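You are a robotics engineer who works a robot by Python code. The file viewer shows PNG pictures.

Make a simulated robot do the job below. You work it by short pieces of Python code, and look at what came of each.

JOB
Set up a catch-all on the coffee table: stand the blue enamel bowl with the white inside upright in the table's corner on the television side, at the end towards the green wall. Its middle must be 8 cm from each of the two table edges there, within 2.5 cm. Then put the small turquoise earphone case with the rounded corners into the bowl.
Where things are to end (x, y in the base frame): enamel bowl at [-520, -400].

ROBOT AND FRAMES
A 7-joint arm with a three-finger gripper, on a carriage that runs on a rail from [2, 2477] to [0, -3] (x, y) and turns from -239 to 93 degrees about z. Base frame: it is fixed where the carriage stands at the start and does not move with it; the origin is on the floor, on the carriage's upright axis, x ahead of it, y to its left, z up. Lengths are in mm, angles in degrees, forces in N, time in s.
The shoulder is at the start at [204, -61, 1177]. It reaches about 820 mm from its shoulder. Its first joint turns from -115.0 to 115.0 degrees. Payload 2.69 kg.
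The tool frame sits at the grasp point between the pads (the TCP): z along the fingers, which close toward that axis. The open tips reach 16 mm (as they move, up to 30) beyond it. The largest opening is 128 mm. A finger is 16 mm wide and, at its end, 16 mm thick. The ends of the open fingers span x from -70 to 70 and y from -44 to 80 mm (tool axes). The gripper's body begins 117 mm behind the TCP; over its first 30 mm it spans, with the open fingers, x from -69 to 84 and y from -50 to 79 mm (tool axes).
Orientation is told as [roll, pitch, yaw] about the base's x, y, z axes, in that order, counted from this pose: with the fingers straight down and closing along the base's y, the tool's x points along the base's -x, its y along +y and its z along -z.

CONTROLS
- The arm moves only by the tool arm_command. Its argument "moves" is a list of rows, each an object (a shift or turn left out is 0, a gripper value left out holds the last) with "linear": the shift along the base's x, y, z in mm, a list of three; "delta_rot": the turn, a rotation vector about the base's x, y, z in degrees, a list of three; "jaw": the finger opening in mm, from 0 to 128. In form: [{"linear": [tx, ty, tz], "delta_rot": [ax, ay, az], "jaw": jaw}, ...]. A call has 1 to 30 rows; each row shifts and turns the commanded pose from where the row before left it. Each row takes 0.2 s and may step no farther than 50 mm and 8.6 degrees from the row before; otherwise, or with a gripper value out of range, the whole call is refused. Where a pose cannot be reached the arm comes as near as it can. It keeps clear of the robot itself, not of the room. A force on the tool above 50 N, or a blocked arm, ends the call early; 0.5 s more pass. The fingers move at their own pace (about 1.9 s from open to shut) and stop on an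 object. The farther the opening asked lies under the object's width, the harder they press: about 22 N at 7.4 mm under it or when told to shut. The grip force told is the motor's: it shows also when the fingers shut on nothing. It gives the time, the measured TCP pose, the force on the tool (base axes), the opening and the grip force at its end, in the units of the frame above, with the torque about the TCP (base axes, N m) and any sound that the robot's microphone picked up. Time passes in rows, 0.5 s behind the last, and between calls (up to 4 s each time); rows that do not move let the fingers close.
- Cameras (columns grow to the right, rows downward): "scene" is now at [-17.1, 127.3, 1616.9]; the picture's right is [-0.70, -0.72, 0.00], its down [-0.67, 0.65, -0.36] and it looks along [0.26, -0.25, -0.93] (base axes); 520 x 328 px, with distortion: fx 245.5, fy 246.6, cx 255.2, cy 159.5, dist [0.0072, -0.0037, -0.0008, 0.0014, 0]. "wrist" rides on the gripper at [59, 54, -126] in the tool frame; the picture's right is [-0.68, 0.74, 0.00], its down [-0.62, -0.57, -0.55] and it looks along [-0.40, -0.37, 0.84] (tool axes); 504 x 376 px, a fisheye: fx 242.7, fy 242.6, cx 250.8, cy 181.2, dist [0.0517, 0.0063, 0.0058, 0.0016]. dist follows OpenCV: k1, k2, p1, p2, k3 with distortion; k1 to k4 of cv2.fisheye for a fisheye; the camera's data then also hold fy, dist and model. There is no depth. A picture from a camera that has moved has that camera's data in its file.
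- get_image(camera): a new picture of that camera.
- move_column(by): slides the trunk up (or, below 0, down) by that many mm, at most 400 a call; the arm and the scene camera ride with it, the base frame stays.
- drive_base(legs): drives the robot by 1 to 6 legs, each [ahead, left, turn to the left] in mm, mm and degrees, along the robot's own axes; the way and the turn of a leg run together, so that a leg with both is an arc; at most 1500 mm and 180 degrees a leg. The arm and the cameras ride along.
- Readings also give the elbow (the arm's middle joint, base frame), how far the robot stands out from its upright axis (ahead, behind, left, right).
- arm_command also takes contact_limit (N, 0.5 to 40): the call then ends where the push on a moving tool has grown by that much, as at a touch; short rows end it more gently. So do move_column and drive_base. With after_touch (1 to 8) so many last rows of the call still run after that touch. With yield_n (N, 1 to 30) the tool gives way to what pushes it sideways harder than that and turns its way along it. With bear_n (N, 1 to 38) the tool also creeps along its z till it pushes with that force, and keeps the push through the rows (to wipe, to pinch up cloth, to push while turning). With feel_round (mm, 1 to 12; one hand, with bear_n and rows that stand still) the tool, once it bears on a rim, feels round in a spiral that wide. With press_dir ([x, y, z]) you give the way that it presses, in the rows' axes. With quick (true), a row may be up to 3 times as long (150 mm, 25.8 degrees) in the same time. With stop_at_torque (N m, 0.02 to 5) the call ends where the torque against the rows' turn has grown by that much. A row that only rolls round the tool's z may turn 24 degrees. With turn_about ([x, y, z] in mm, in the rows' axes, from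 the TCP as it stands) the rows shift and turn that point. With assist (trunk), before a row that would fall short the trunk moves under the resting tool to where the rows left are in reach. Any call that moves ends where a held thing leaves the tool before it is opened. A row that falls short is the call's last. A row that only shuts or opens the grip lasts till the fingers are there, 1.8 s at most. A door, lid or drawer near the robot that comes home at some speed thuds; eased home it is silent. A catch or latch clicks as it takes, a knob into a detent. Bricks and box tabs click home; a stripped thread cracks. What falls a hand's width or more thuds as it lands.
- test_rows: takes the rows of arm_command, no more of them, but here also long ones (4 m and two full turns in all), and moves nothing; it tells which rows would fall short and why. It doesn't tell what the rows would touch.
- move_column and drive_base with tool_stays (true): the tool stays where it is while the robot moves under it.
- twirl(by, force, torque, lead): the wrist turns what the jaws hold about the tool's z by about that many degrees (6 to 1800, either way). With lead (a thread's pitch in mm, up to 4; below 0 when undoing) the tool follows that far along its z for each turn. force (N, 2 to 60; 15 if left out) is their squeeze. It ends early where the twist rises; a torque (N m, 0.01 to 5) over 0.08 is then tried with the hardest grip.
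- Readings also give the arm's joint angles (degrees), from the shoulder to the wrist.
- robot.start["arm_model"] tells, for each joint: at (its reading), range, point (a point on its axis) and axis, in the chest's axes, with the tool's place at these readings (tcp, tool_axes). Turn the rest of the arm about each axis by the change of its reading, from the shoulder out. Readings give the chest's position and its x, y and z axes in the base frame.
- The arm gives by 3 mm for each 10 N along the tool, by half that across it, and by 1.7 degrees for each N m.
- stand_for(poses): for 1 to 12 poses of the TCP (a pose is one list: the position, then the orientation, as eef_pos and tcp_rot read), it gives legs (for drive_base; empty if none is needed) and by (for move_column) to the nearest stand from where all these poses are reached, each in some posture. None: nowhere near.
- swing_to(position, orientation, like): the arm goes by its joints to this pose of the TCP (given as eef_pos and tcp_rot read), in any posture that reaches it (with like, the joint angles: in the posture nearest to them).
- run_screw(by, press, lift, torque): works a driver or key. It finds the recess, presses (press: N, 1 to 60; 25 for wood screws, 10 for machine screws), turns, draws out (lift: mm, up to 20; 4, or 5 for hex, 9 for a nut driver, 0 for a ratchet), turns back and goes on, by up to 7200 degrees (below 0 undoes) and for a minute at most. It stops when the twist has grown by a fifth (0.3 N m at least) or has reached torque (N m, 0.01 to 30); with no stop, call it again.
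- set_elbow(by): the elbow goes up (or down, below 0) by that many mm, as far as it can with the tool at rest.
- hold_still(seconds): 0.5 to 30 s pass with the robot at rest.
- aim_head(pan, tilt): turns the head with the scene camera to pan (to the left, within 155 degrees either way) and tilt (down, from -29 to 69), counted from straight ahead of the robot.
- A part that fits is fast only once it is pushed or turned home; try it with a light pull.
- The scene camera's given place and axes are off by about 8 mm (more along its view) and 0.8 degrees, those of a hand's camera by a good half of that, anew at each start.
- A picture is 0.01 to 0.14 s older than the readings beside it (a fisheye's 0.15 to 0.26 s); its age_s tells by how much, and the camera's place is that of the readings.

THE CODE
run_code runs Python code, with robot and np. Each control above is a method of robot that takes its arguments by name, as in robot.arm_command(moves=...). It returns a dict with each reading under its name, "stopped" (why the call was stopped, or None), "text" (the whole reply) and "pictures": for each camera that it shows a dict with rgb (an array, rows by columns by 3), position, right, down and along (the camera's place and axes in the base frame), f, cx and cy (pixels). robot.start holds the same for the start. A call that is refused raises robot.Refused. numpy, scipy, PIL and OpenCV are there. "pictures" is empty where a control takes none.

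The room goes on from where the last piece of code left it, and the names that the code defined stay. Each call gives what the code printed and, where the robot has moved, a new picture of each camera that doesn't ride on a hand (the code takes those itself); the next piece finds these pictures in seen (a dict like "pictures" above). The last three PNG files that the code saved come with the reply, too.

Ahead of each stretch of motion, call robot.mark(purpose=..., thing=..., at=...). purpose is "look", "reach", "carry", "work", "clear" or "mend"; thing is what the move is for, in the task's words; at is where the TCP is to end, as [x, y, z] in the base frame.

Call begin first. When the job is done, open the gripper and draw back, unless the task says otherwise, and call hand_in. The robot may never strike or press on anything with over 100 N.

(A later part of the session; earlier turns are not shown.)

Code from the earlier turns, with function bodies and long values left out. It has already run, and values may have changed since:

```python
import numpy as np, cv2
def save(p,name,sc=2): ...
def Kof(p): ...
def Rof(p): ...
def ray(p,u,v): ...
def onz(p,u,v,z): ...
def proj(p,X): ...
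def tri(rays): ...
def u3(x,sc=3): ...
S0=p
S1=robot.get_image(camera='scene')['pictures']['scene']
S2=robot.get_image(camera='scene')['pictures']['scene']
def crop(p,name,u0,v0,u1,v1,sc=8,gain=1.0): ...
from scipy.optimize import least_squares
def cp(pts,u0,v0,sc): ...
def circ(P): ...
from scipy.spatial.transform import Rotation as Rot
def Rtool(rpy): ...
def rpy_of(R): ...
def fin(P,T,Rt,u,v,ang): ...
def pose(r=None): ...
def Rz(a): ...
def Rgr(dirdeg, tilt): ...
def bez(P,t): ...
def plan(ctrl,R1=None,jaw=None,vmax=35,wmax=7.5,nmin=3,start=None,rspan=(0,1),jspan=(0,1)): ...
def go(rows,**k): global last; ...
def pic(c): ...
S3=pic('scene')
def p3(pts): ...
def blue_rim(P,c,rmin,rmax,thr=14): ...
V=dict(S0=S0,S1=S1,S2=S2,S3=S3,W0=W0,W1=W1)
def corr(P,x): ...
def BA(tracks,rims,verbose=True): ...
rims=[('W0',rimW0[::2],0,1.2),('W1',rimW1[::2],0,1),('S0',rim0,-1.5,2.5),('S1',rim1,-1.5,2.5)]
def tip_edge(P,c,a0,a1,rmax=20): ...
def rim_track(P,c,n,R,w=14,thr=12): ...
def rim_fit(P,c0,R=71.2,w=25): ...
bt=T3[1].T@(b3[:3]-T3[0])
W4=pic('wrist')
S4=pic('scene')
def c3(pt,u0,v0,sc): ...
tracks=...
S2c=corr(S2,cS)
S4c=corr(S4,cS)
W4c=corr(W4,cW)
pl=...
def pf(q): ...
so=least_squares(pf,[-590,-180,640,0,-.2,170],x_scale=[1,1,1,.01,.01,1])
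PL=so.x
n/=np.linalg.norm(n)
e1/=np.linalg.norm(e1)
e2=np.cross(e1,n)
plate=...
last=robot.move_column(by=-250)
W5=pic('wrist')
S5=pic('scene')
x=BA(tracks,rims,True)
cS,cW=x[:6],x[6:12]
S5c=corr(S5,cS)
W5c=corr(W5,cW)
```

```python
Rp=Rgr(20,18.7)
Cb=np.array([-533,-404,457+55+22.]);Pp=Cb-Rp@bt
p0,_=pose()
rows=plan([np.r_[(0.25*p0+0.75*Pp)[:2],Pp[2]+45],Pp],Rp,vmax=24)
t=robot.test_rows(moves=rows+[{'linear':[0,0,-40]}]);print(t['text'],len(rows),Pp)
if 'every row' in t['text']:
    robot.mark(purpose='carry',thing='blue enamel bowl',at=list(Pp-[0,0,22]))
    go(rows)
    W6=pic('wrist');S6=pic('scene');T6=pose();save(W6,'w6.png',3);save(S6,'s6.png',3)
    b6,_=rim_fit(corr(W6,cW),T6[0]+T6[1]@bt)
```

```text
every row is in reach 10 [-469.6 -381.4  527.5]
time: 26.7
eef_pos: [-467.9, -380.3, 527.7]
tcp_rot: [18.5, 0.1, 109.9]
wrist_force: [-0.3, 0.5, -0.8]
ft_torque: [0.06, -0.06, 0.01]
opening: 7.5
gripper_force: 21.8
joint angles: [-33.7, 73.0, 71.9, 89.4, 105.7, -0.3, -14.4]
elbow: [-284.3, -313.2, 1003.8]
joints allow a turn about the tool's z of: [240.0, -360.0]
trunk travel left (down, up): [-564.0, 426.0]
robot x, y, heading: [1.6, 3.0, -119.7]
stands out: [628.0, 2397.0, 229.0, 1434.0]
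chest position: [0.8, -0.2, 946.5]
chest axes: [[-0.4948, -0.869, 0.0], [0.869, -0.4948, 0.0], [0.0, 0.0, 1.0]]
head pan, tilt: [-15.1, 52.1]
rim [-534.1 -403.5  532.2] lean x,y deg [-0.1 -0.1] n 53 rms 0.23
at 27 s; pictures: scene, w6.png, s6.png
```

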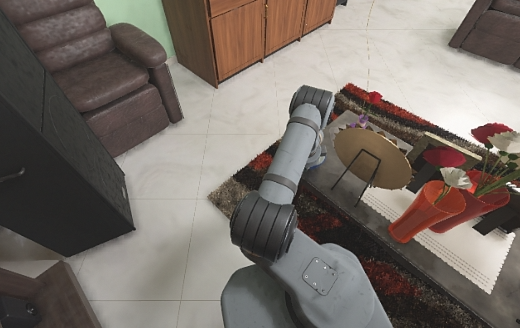

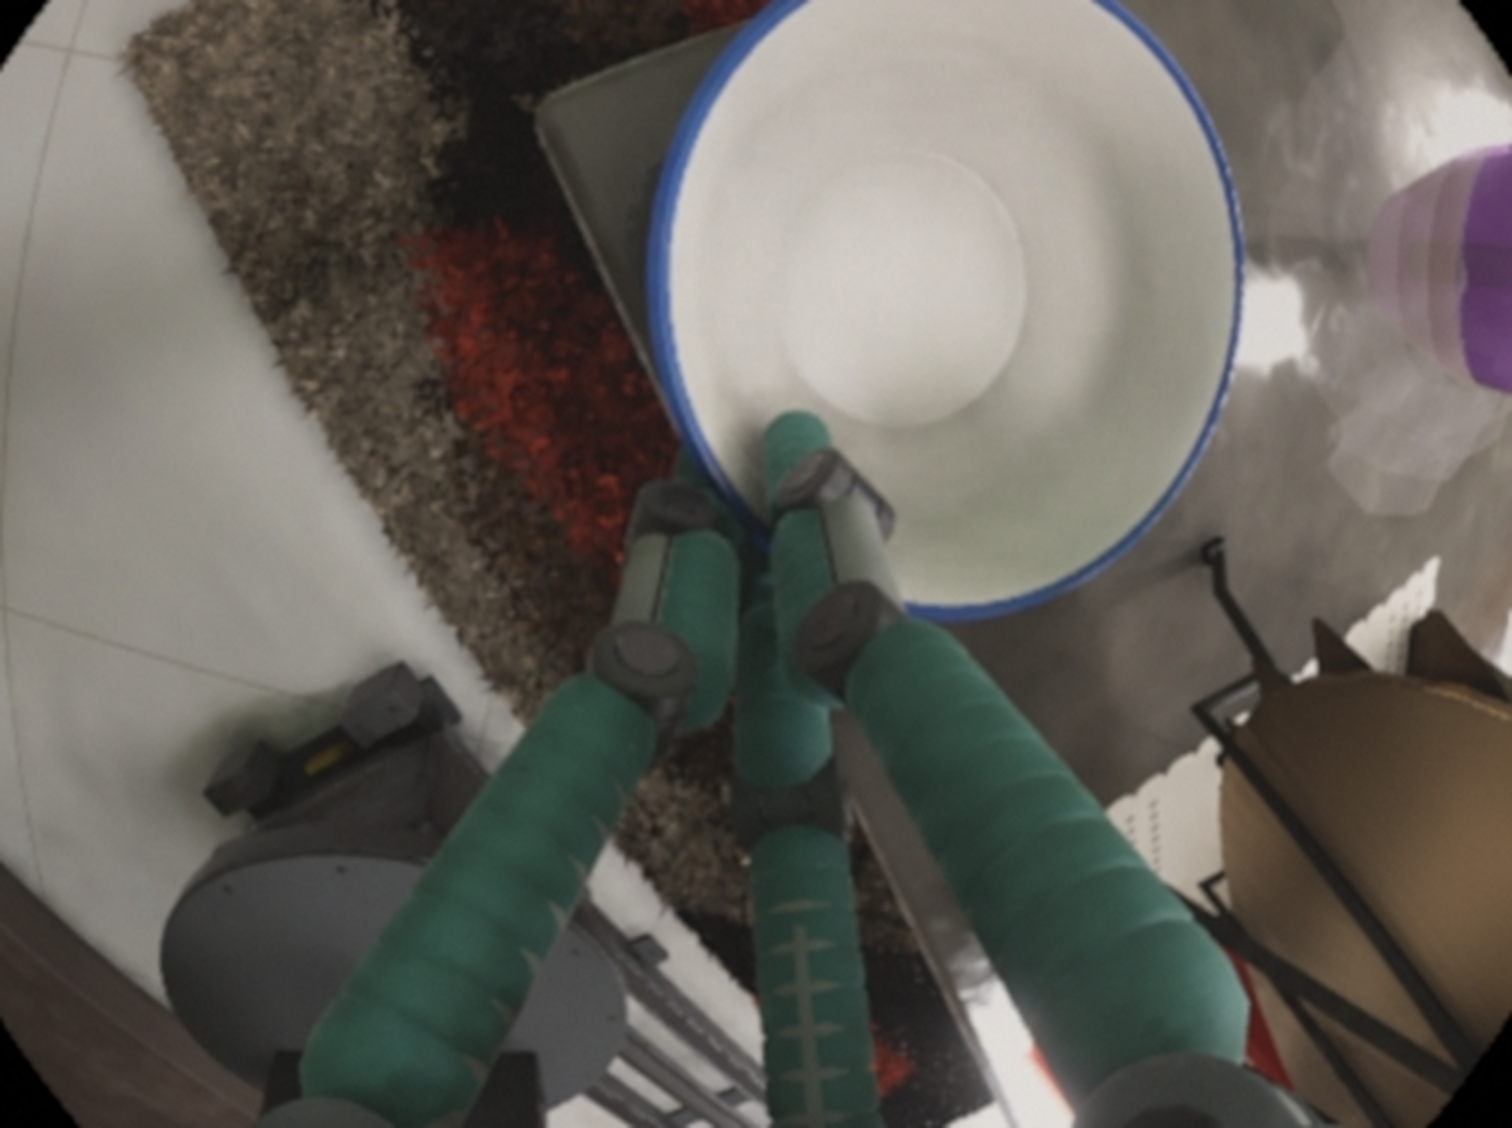

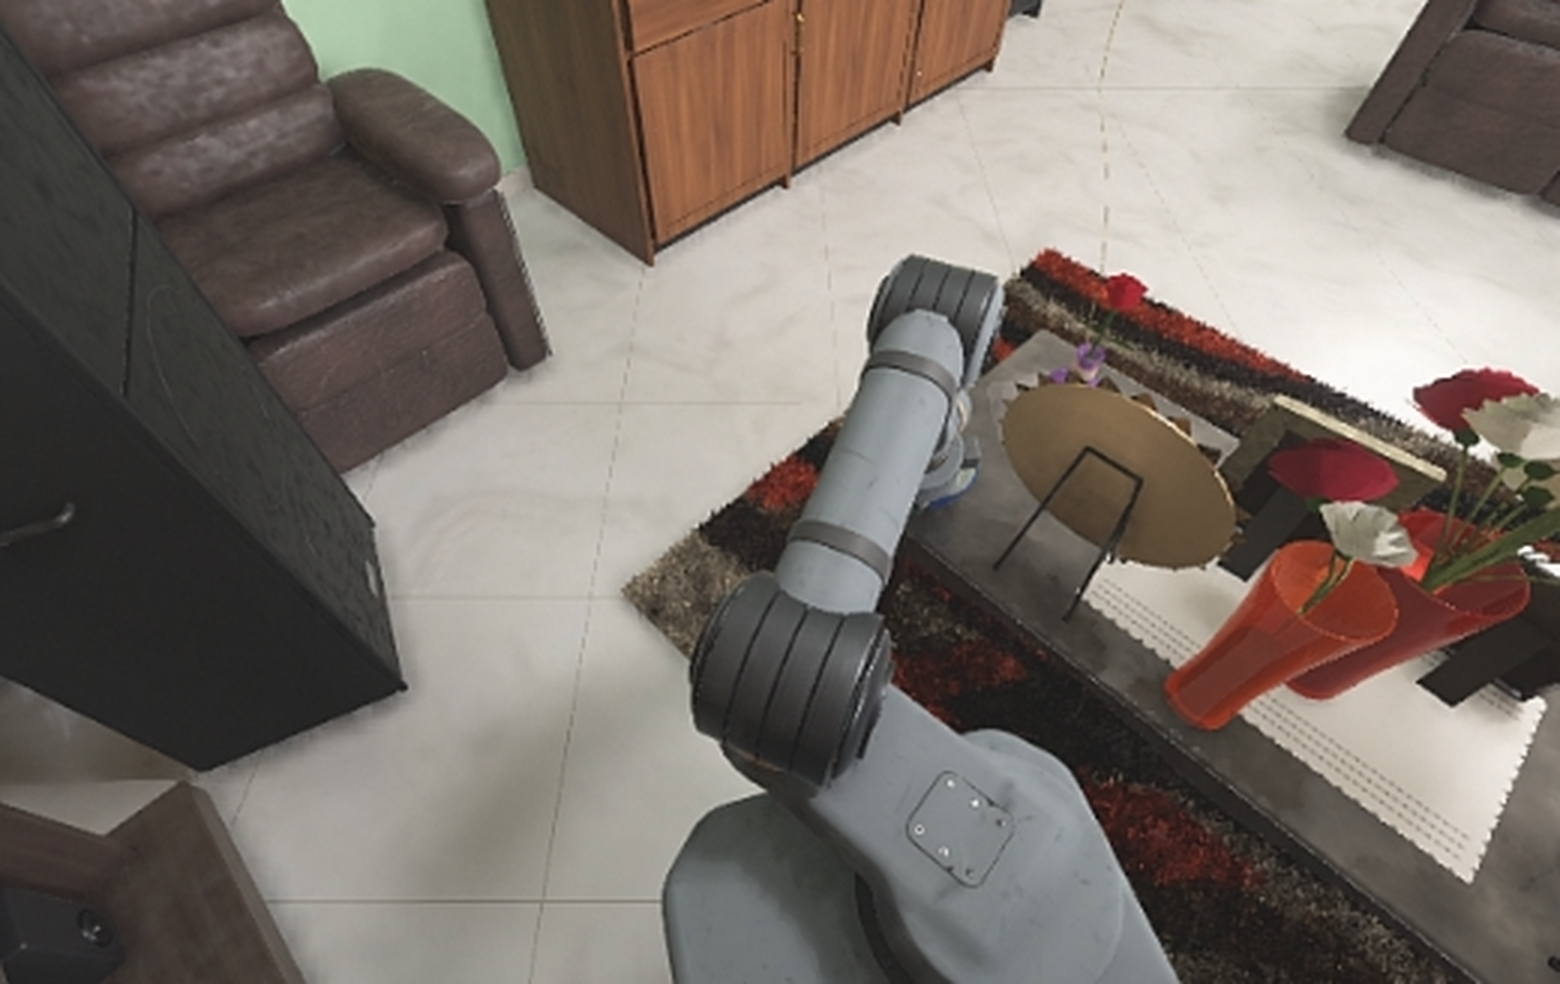

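```python
W6c=corr(W6,cW)
for z in (450,457,464):
    print(z,'short',[onz(W6c,u,v,z)[:2] for u,v in p3([(552,93),(640,55),(738,22)])],'long',[onz(W6c,u,v,z)[:2] for u,v in p3([(535,132),(590,255),(660,402),(855,815),(940,980),(1005,1120)])])
crop(W6,'cw6.png',160,0,270,140,8,1.4)
```

```text
450 short [array([-474.4, -492.2]), array([-501.3, -492.3]), array([-531.6, -491.3])] long [array([-465.5, -484.1]), array([-464.3, -445.7]), array([-463.6, -398.3]), array([-459.2, -215.1]), array([-458.2,  -65.2]), array([-451. ,  189.2])]
457 short [array([-473.8, -490.4]), array([-499.8, -490.5]), array([-529.1, -489.5])] long [array([-465.2, -482.6]), array([-464. , -445.4]), array([-463.3, -399.6]), array([-459.1, -222.4]), array([-458.1,  -77.4]), array([-451.1,  168.6])]
464 short [array([-473.2, -488.7]), array([-498.3, -488.7]), array([-526.6, -487.8])] long [array([-464.8, -481. ]), array([-463.7, -445.2]), array([-463.1, -400.9]), array([-458.9, -229.7]), array([-458. ,  -89.6]), array([-451.2,  148.1])]
at 27 s; pictures: cw6.png
```

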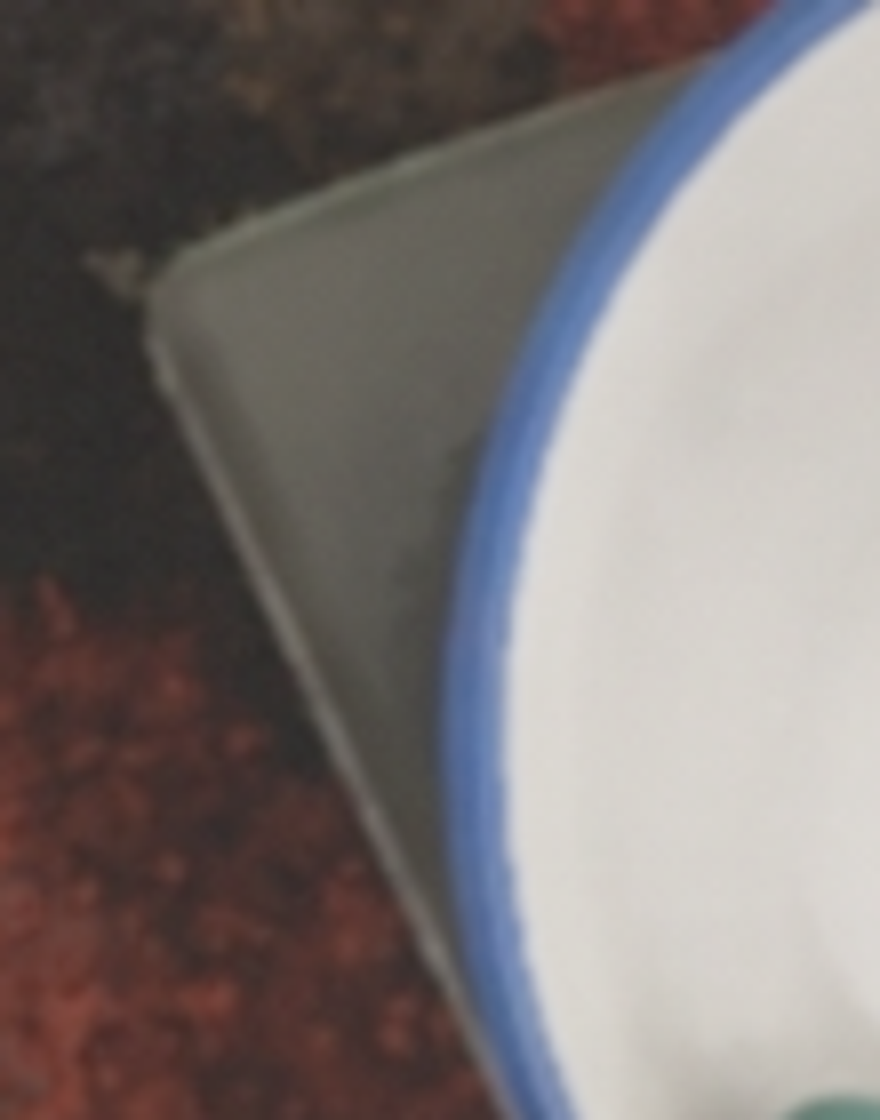

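```python
robot.mark(purpose='carry',thing='blue enamel bowl',at=[-469,-382,507])
rows=[{'linear':[-.4,-.7,-5]}]*3+[{'linear':[0,0,-2.5]}]*10
go(rows,contact_limit=2.5)
W7=pic('wrist');T7=pose();save(W7,'w7.png',3)
b7,_=rim_fit(corr(W7,cW),T7[0]+T7[1]@bt)
```

```text
time: 28.6
eef_pos: [-470.4, -383.2, 506.9]
tcp_rot: [18.6, 0.1, 109.9]
wrist_force: [-0.5, -0.2, 0.0]
ft_torque: [0.0, -0.06, 0.02]
opening: 7.5
gripper_force: 21.8
joint angles: [-34.2, 73.3, 76.1, 85.1, 105.3, -0.4, -13.9]
elbow: [-285.8, -311.3, 980.3]
joints allow a turn about the tool's z of: [240.0, -260.0]
trunk travel left (down, up): [-564.0, 426.0]
robot x, y, heading: [1.6, 3.0, -119.7]
stands out: [631.0, 2397.0, 228.0, 1434.0]
chest position: [0.8, -0.2, 946.5]
chest axes: [[-0.4948, -0.869, 0.0], [0.869, -0.4948, 0.0], [0.0, 0.0, 1.0]]
head pan, tilt: [-15.1, 52.1]
stopped in row 7: the force on the tool changed by as much as was asked; the commanded pose now lies on the row's line, as far along as the tool got
rim [-535.2 -405.6  511.9] lean x,y deg [-0.  -0.1] n 52 rms 0.18
at 29 s; pictures: scene, w7.png
```

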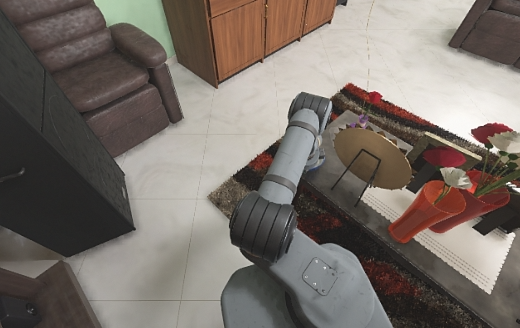

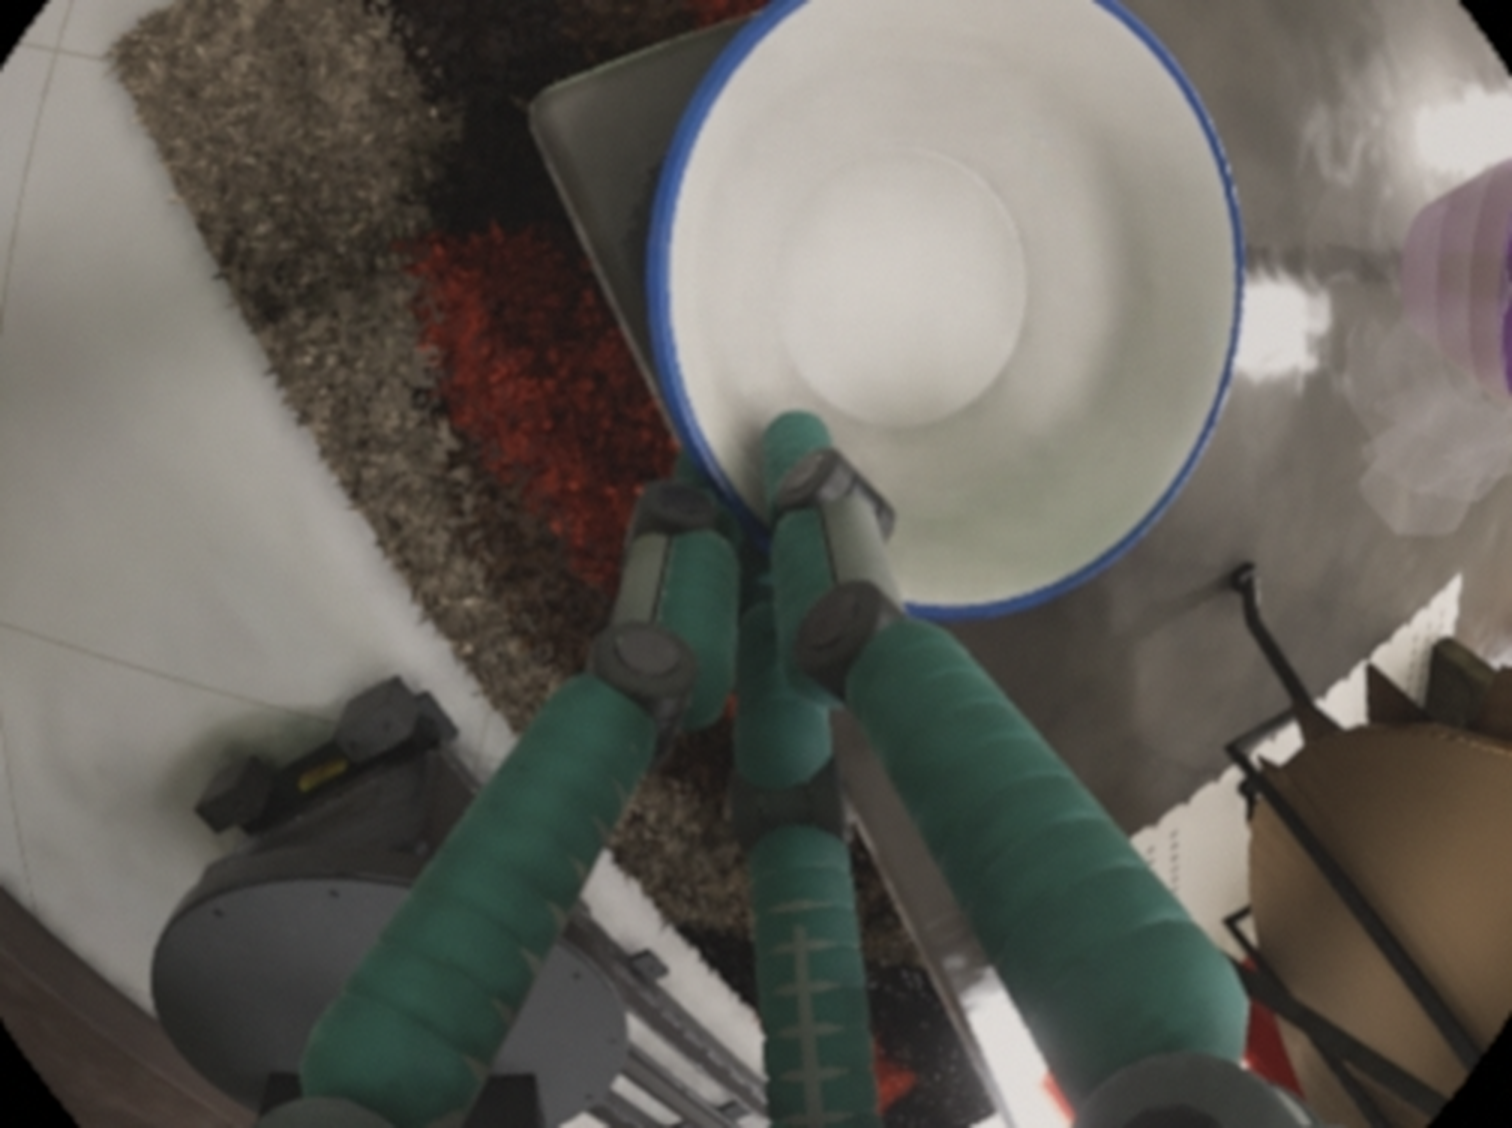

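```python
def case_mask(P,thr=None):
    a=P['rgb'].astype(np.float32);return a[...,2]-a[...,0]
def case_edge(P,c,rmax,n=36):
    a=P['rgb'].astype(np.float32);g=a[...,1]*.6+a[...,2]*.4;out=[];rs=np.arange(2,rmax,.1)
    for th in np.radians(np.linspace(0,360,n,endpoint=False)):
        x=(c[0]+rs*np.cos(th)).astype(np.float32);y=(c[1]+rs*np.sin(th)).astype(np.float32)
        v=cv2.remap(g,x[None],y[None],cv2.INTER_LINEAR)[0];i=np.argmax(v<98);out.append((x[i],y[i]))
    return out
CE={'S0':case_edge(S0,(u3(142),u3(490)),22),'S1':case_edge(S1,(u3(1008),u3(570)),18),'S3':case_edge(S3,(u3(429),u3(512)),18)}
def sdbox(X,q):
    c=q[:3];h=q[3:6]/2;r=q[7];Y=(X-c)@Rz(q[6]);d=abs(Y)-(h-r)
    return np.linalg.norm(np.maximum(d,0),axis=-1)+np.minimum(d.max(-1),0)-r
def sil(q,rays):
    O=np.array([o for o,d in rays]);D=np.array([d for o,d in rays]);t0=((q[:3]-O)*D).sum(1)
    X=O[:,None]+D[:,None]*(t0[:,None]+np.arange(-60,60,.5)[None])[...,None];return sdbox(X,q).min(1)
rays=[ray(corr(V[k],cS),*e) for k,E in CE.items() for e in E]
S0c=corr(S0,cS);S1c=corr(S1,cS);S3c=corr(S3,cS)
for z in (745,760,770): print(z,'box',[onz(S0c,u,v,z)[:2] for u,v in cp([(370,700),(897,305),(705,60),(930,328)],20,130,12)],[onz(S1c,u,v,z)[:2] for u,v in cp([(135,385),(575,685),(740,480)],305,165,12)])
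for zb in (755,765):
    so=least_squares(lambda q:np.r_[sil(q,rays),(q[2]-q[5]/2-zb)],[730,450,785,60,85,40,0,14]);print(so.x,so.fun.std())
print('tower',onz(S3c,u3(352),u3(562),745),onz(S1c,u3(930),u3(552),745),onz(S0c,u3(92),u3(585),745),onz(S3c,u3(365),u3(376),745))
crop(S3,'k3.png',115,140,200,205,12,1.4)
```

```text
745 box [array([655., 503.]), array([655.8, 322.4]), array([773.9, 321.2]), array([641.9, 319.1])] [array([652.1, 500.2]), array([653.8, 321.8]), array([770.4, 321.4])]
760 box [array([643.4, 496.5]), array([644.2, 319.1]), array([760.2, 317.9]), array([630.5, 315.9])] [array([641.2, 495.8]), array([642.8, 320.3]), array([757.5, 320. ])]
770 box [array([635.6, 492.2]), array([636.5, 316.8]), array([751.1, 315.7]), array([622.9, 313.7])] [array([633.9, 492.8]), array([635.6, 319.4]), array([748.9, 319. ])]
[719.4 453.2 778.7  61.6  75.1  45.1   1.6  11.3] 1.198550290550719
[712.8 450.6 786.7  61.5  74.4  43.6   1.7  10.9] 1.154736095682418
tower [687.9 565.5 745. ] [693.2 562.9 745. ] [682.1 566.  745. ] [1064.7  566.8  745. ]
at 29 s; pictures: k3.png
```

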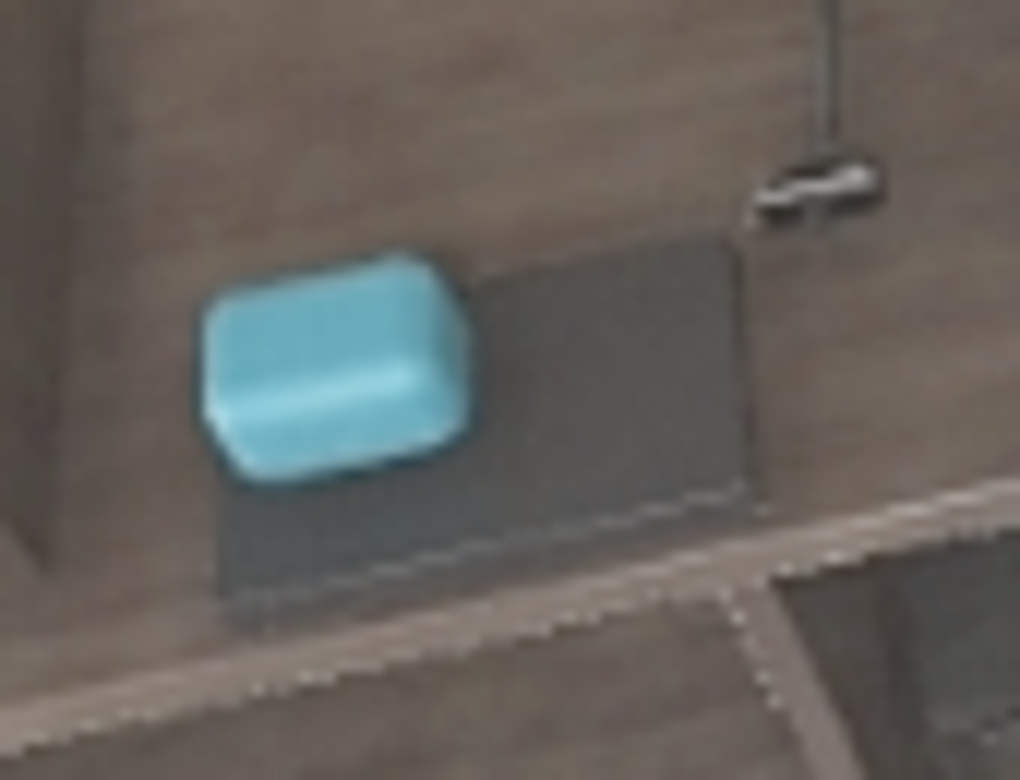

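```python
S2c=corr(S2,cS);S4c=corr(S4,cS)
print('sunflower',tri([ray(S2c,u3(908),u3(315)),ray(S4c,u3(1470),u3(290))]),[ray(S2c,u3(1465),u3(345))[0]+d*ray(S2c,u3(1465),u3(345))[1] for d in (350,500)])
p0,Ra=pose()
Pout=Rz(-119.7)@np.array([660,-40,905.])
Rout=Rgr(60.3,0)
rowsA=[{'jaw':36}]
rowsB=plan([p0-150*Ra[:,2],np.r_[-385,-420,800.],Pout],Rout,jaw=108,vmax=42,rspan=(.15,1),jspan=(.3,1))
print(Pout,len(rowsB));print(p0+np.cumsum([q['linear'] for q in rowsB],0))
print(robot.test_rows(moves=rowsA+rowsB)['text'])
crop(S6,'c6.png',270,80,360,190,9,1.2)
```

```text
sunflower (array([-642.2,  -29.4, 1233.8]), [np.float64(3.720439627514082), np.float64(3.7204396275142546)]) [array([-420.4,  230.9, 1467.5]), array([-543.8,  277.9, 1396.4])]
[-361.7 -553.5  905. ] 15
[[-468.6 -382.6  512.6]
 [-463.2 -381.1  529.8]
 [-454.4 -380.3  558.6]
 [-443.  -382.1  596.6]
 [-431.9 -387.2  634.4]
 [-421.3 -395.7  671.8]
 [-411.1 -407.6  708.3]
 [-401.5 -422.7  743.8]
 [-392.5 -441.   777.9]
 [-384.2 -462.3  810.4]
 [-376.7 -486.5  841.1]
 [-369.8 -513.2  869.6]
 [-365.2 -535.1  889.8]
 [-362.6 -548.8  901.3]
 [-361.7 -553.5  905. ]]
would fall short: row 8, 9, 10, 11, 12, 13, 14, 15, 16 (row 8: joint 5 at its end (1 is at the shoulder); short by 5.0 mm and 1.0 degrees; another posture of the arm reaches the last pose; with assist the robot looks for a place from which the rows are in reach)
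at 29 s; pictures: scene, c6.png
```

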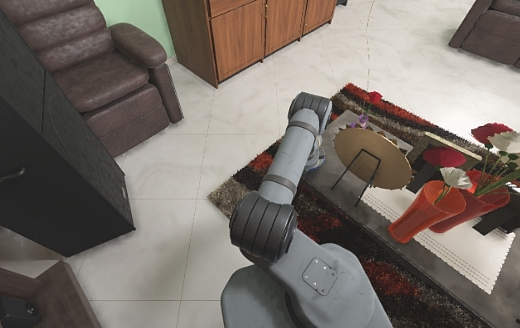

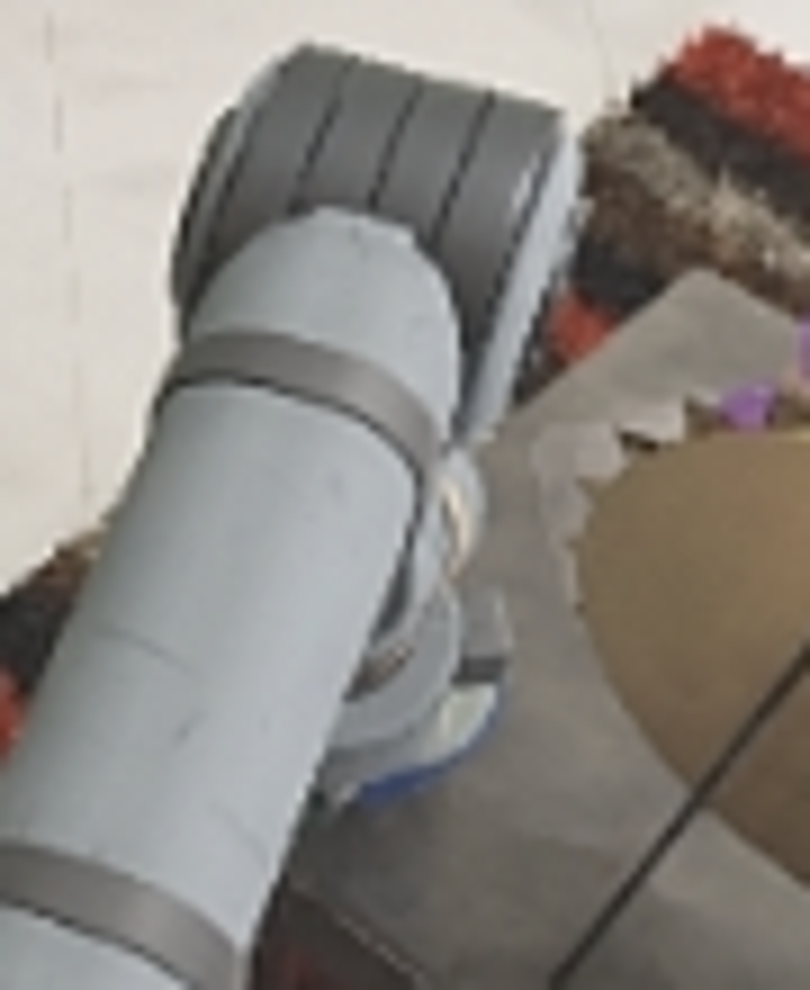

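```python
def plan2(ctrl,Rf,jaw=None,js=0,vmax=42,wmax=7.5,nmin=3,start=None):
    p0,Ra=start or pose()
    ts=np.linspace(0,1,200);C=np.array([bez([p0]+list(ctrl),t) for t in ts])
    L=np.r_[0,np.cumsum(np.linalg.norm(np.diff(C,axis=0),axis=1))]+ts*1e-6
    for n in range(nmin,30):
        k=(np.arange(n)+.5)/n; v=np.minimum(1,np.minimum(k,1-k)/0.22); S=np.r_[0,np.cumsum(v)]/v.sum()
        P=np.array([np.interp(S*L[-1],L,C[:,i]) for i in range(3)]).T
        Rs=[Ra]+[Rf(q) for q in S[1:]];dr=np.array([Rot.from_matrix(b@a.T).as_rotvec(degrees=True) for a,b in zip(Rs[:-1],Rs[1:])])
        if np.linalg.norm(np.diff(P,axis=0),axis=1).max()<=vmax and np.linalg.norm(dr,axis=1).max()<=wmax: break
    rows=[]
    for i in range(n):
        row={'linear':[float(x) for x in P[i+1]-P[i]],'delta_rot':[float(x) for x in dr[i]]}
        if jaw is not None and S[i]>=js: row['jaw']=float(jaw)
        rows.append(row)
    return rows
def ramp(s,a,b): return float(np.clip((s-a)/(b-a),0,1))
opts={}
for (ya,yb,ta,tb) in [(.04,.4,.3,1),(.02,.3,.3,1),(0,.25,.4,1),(.05,.6,.4,1)]:
    rb=plan2([p0-150*Ra[:,2],np.r_[-400,-440,800.],Pout],lambda q:Rgr(20+40.3*ramp(q,ya,yb),18.6*(1-ramp(q,ta,tb))),jaw=108,js=.3)
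    opts[(ya,yb,ta,tb)]=rb
    print((ya,yb,ta,tb),len(rb),robot.test_rows(moves=rowsA+rb)['text'])
```

```text
(0.04, 0.4, 0.3, 1) 20 every row is in reach
(0.02, 0.3, 0.3, 1) 25 every row is in reach
(0, 0.25, 0.4, 1) 28 every row is in reach
(0.05, 0.6, 0.4, 1) 15 every row is in reach
at 29 s; pictures: scene
```

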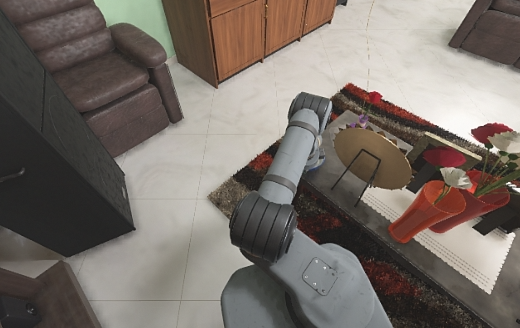

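```python
rb=plan2([p0-150*Ra[:,2],np.r_[-400,-440,800.],Pout],lambda q:Rgr(20+40.3*ramp(q,.06,.53),18.6*(1-ramp(q,.4,1))),jaw=108,js=.25)
rows=[{'jaw':42}]+rb
t=robot.test_rows(moves=rows)['text'];print(t,len(rows))
if 'every row' in t:
    robot.mark(purpose='clear',thing='blue enamel bowl',at=list(Pout))
    go(rows)
    W8=pic('wrist');S8=pic('scene');T8=pose();save(W8,'w8.png',3);save(S8,'s8.png',3)
```

```text
every row is in reach 17
time: 33.6
eef_pos: [-360.9, -550.9, 906.2]
tcp_rot: [0.3, -0.2, 150.2]
wrist_force: [-0.1, 0.6, -0.2]
ft_torque: [0.02, 0.0, -0.04]
opening: 108.0
gripper_force: 0.1
joint angles: [2.0, 2.5, 39.5, 49.3, -36.2, 110.9, 49.7]
elbow: [-232.4, -360.9, 1144.7]
joints allow a turn about the tool's z of: [160.0, -220.0]
trunk travel left (down, up): [-564.0, 426.0]
robot x, y, heading: [1.6, 3.1, -119.7]
stands out: [737.0, 2397.0, 228.0, 1434.0]
chest position: [0.7, 0.0, 946.5]
chest axes: [[-0.4948, -0.869, 0.0], [0.869, -0.4948, 0.0002], [-0.0001, 0.0001, 1.0]]
head pan, tilt: [-15.1, 52.1]
at 34 s; pictures: scene, w8.png, s8.png
```

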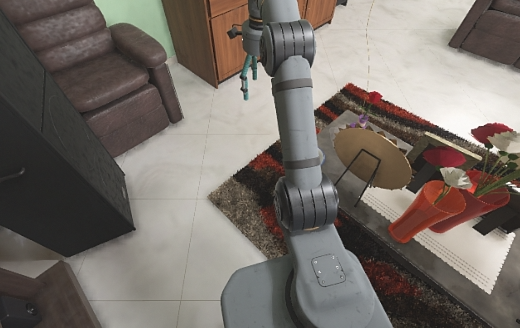

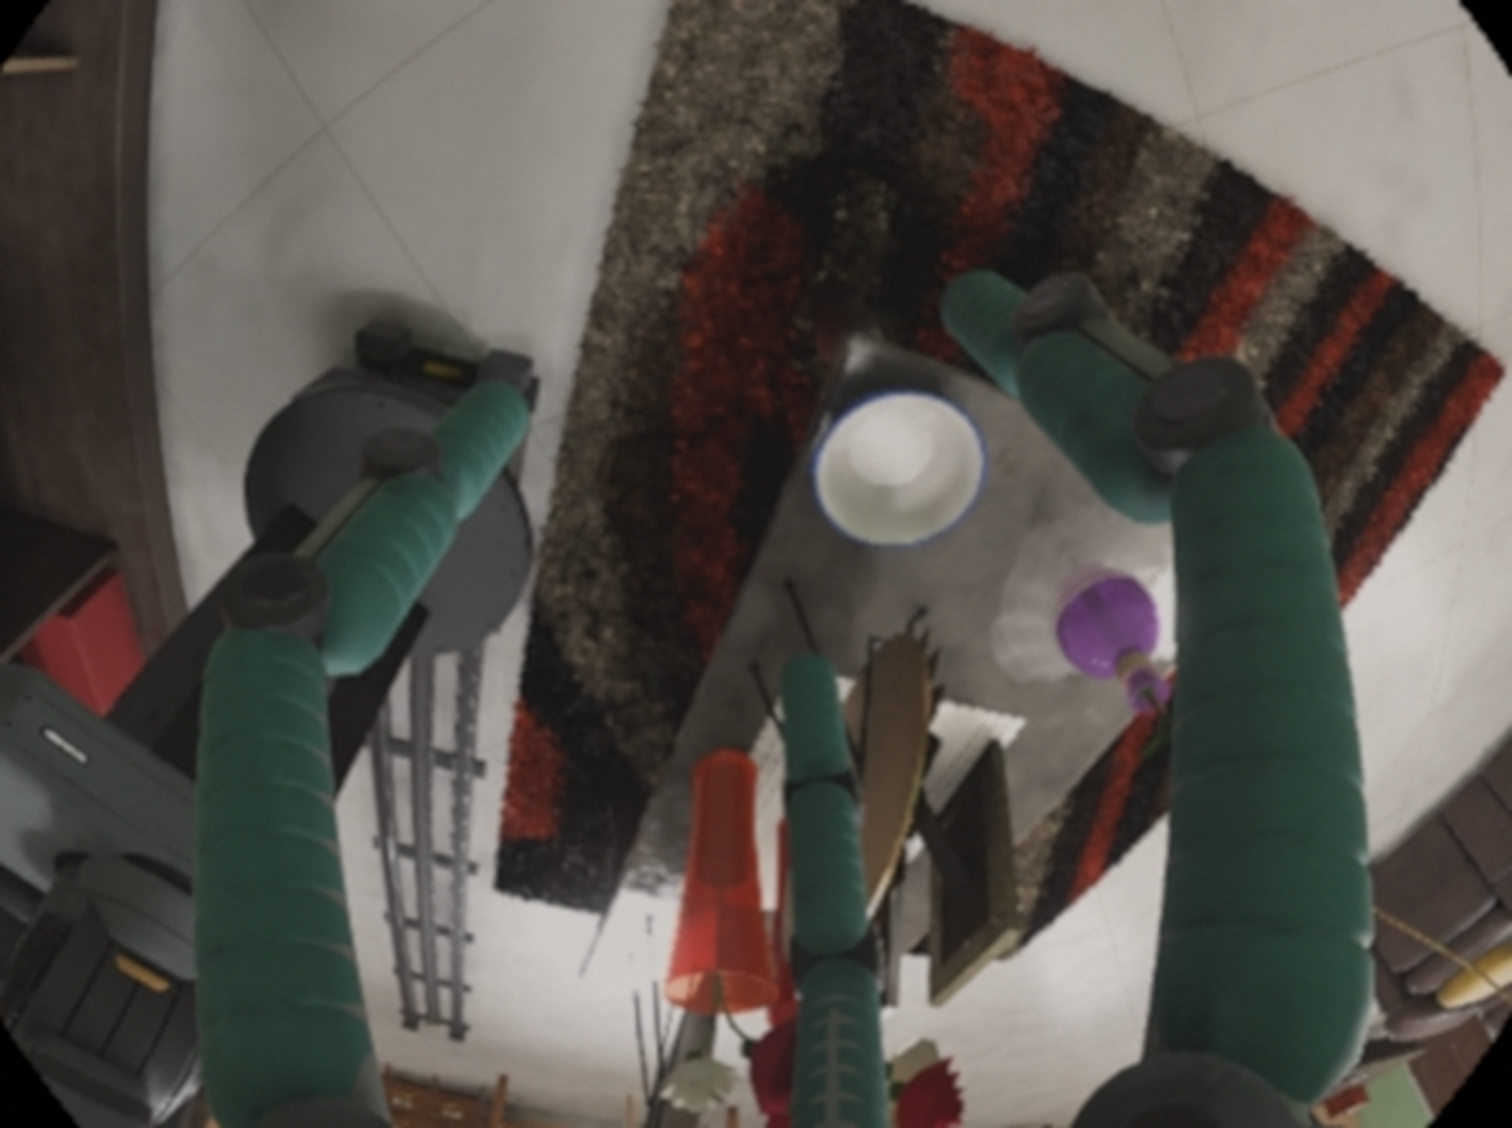

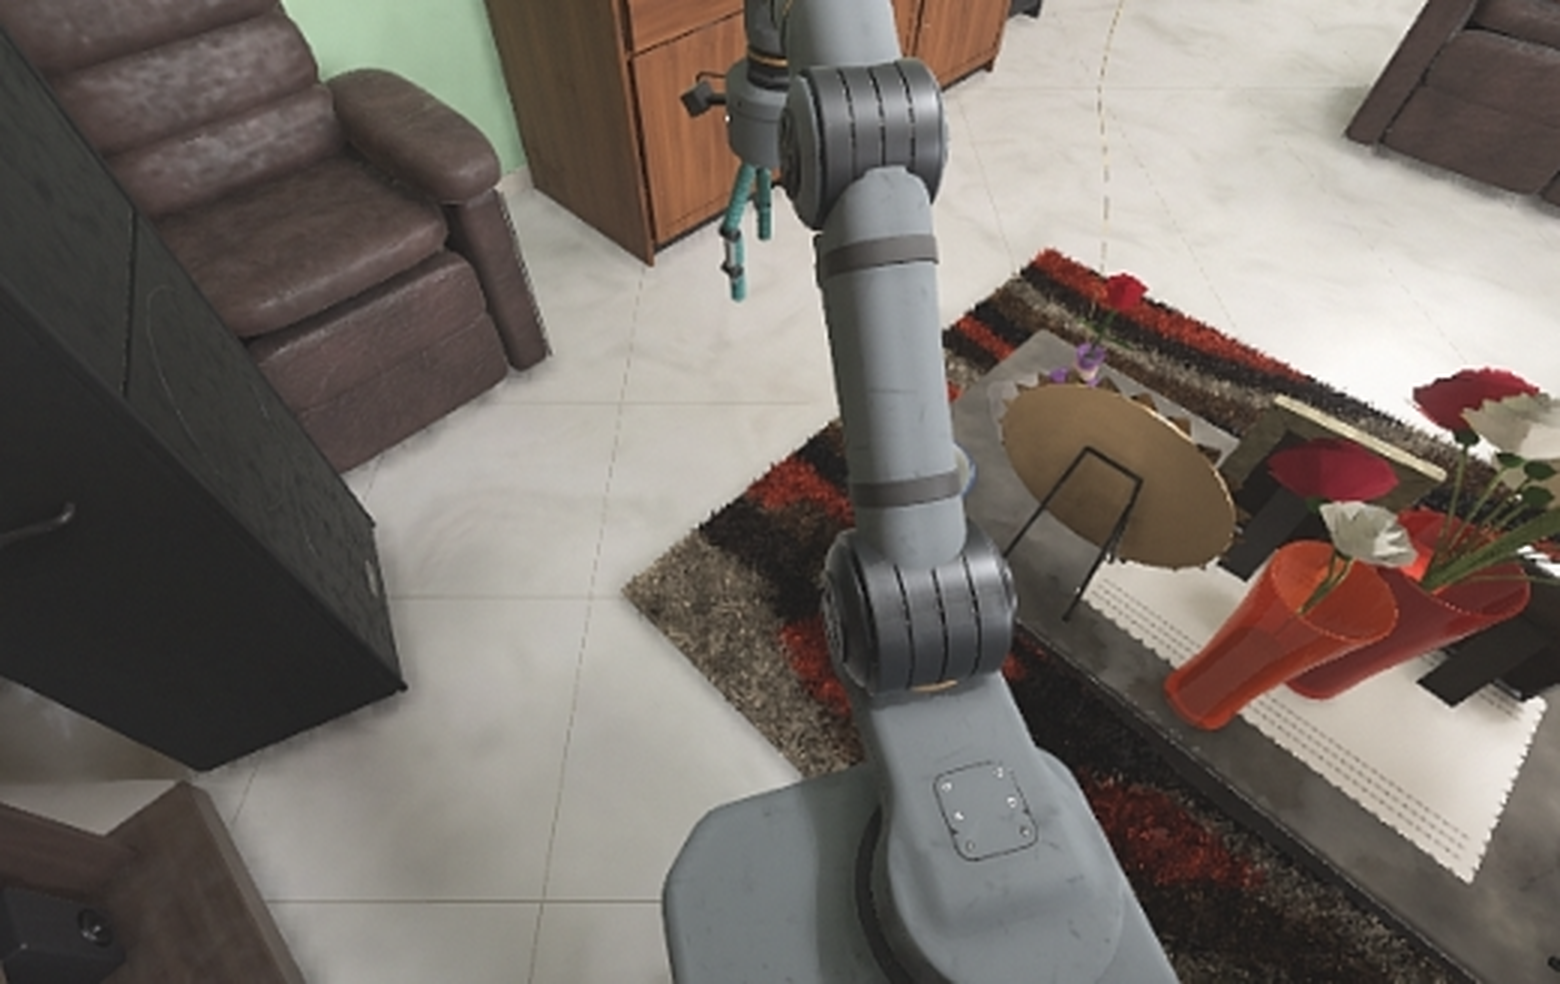

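```python
W8c=corr(W8,cW)
b8,E8=rim_fit(W8c,[-535,-406,512],w=10)
print(circ([onz(W8c,u,v,512) for u,v in E8]),'corner',onz(W8c,u3(851),u3(335),457))
for P in ([707,451,810,0,0,-90],[650,300,850,0,0,-90],[600,0,850,0,0,-90],[300,100,850,0,0,-90],[0,100,700,0,0,150],[-400,400,850,0,0,90],[0,300,700,0,0,180]):
    print(P,robot.stand_for(poses=[P])['text'].replace('\n',' '))
crop(W8,'cw8.png',240,100,360,320,5,1.2)
```

```text
rim [-532.6 -405.6  513.5] lean x,y deg [ 0.5 -2.2] n 40 rms 0.28
[-532.7 -405.9   71.3    0.4] corner [-465.  -487.9  457. ]
[707, 451, 810, 0, 0, -90] legs: None by: None
[650, 300, 850, 0, 0, -90] legs: [[-318.2, -180.8, 0.0], [0.0, 0.0, 90.0]] by: 200.0
[600, 0, 850, 0, 0, -90] legs: [[-27.0, -15.3, 0.0], [0.0, 0.0, 90.0]] by: 100.0
[300, 100, 850, 0, 0, -90] legs: [[-164.8, -93.7, 0.0]] by: 100.0
[0, 100, 700, 0, 0, 150] legs: [[-140.3, -79.8, 0.0]] by: 300.0
[-400, 400, 850, 0, 0, 90] legs: [[-237.0, -134.7, 0.0]] by: 100.0
[0, 300, 700, 0, 0, 180] legs: [[-27.0, -15.3, 0.0], [0.0, 0.0, -15.0]] by: 0.0
at 34 s; pictures: scene, cw8.png
```

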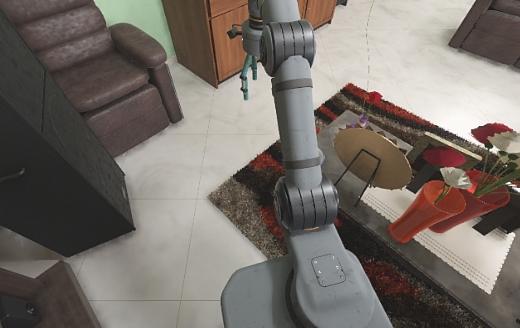

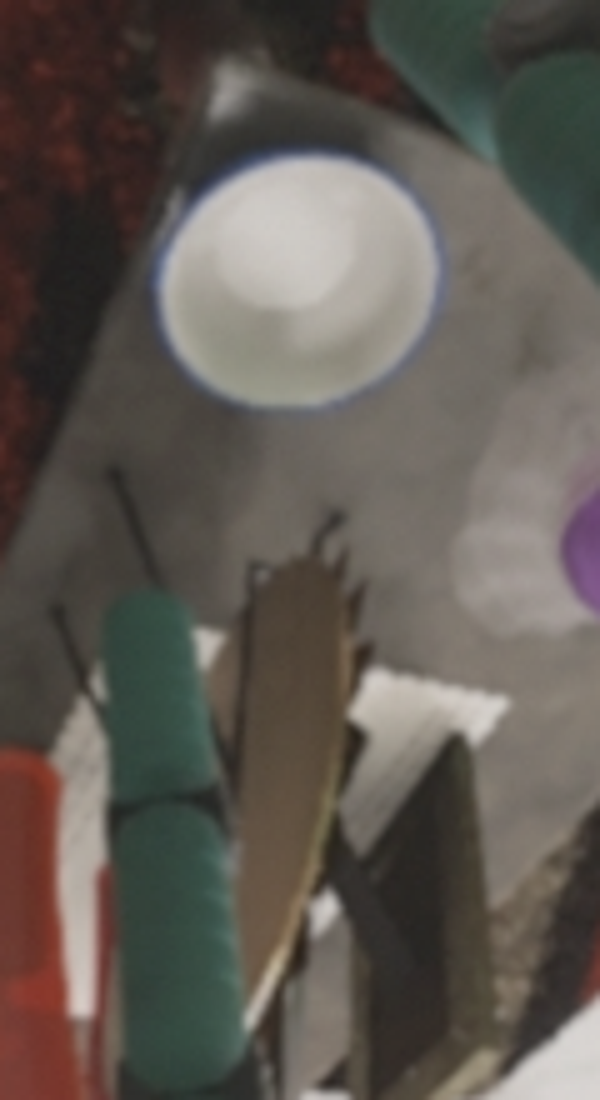

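```python
def leg(y,h):
    x0,y0,h0=last['robot x, y, heading'];v=Rz(-h0)@np.array([0,y-y0,0]);return [float(v[0]),float(v[1]),float(h-h0)]
robot.mark(purpose='reach',thing='turquoise earphone case',at=[707,451,808])
last=robot.drive_base(legs=[leg(445,-1)]);print(last['text'])
W9=pic('wrist');S9=pic('scene');T9=pose();save(W9,'w9.png',3);save(S9,'s9.png',3)
```

```text
time: 38.9
eef_pos: [658.2, 134.7, 906.4]
tcp_rot: [0.2, -0.2, -90.9]
wrist_force: [-0.8, -0.6, -0.4]
ft_torque: [0.01, -0.03, -0.02]
opening: 108.0
gripper_force: 0.1
joint angles: [2.0, 2.4, 39.6, 49.1, -36.2, 111.1, 49.5]
elbow: [427.0, 159.0, 1146.6]
trunk travel left (down, up): [-564.0, 426.0]
robot x, y, heading: [0.6, 185.0, -1.0]
stands out: [737.0, 218.0, 2503.0, 401.0]
chest position: [-0.8, 186.4, 947.4]
chest axes: [[0.9999, -0.0163, 0.0004], [0.0163, 0.9999, 0.0001], [-0.0004, -0.0001, 1.0]]
head pan, tilt: [-15.1, 52.1]
cut short: leg 1
at 39 s; pictures: scene, w9.png, s9.png
```

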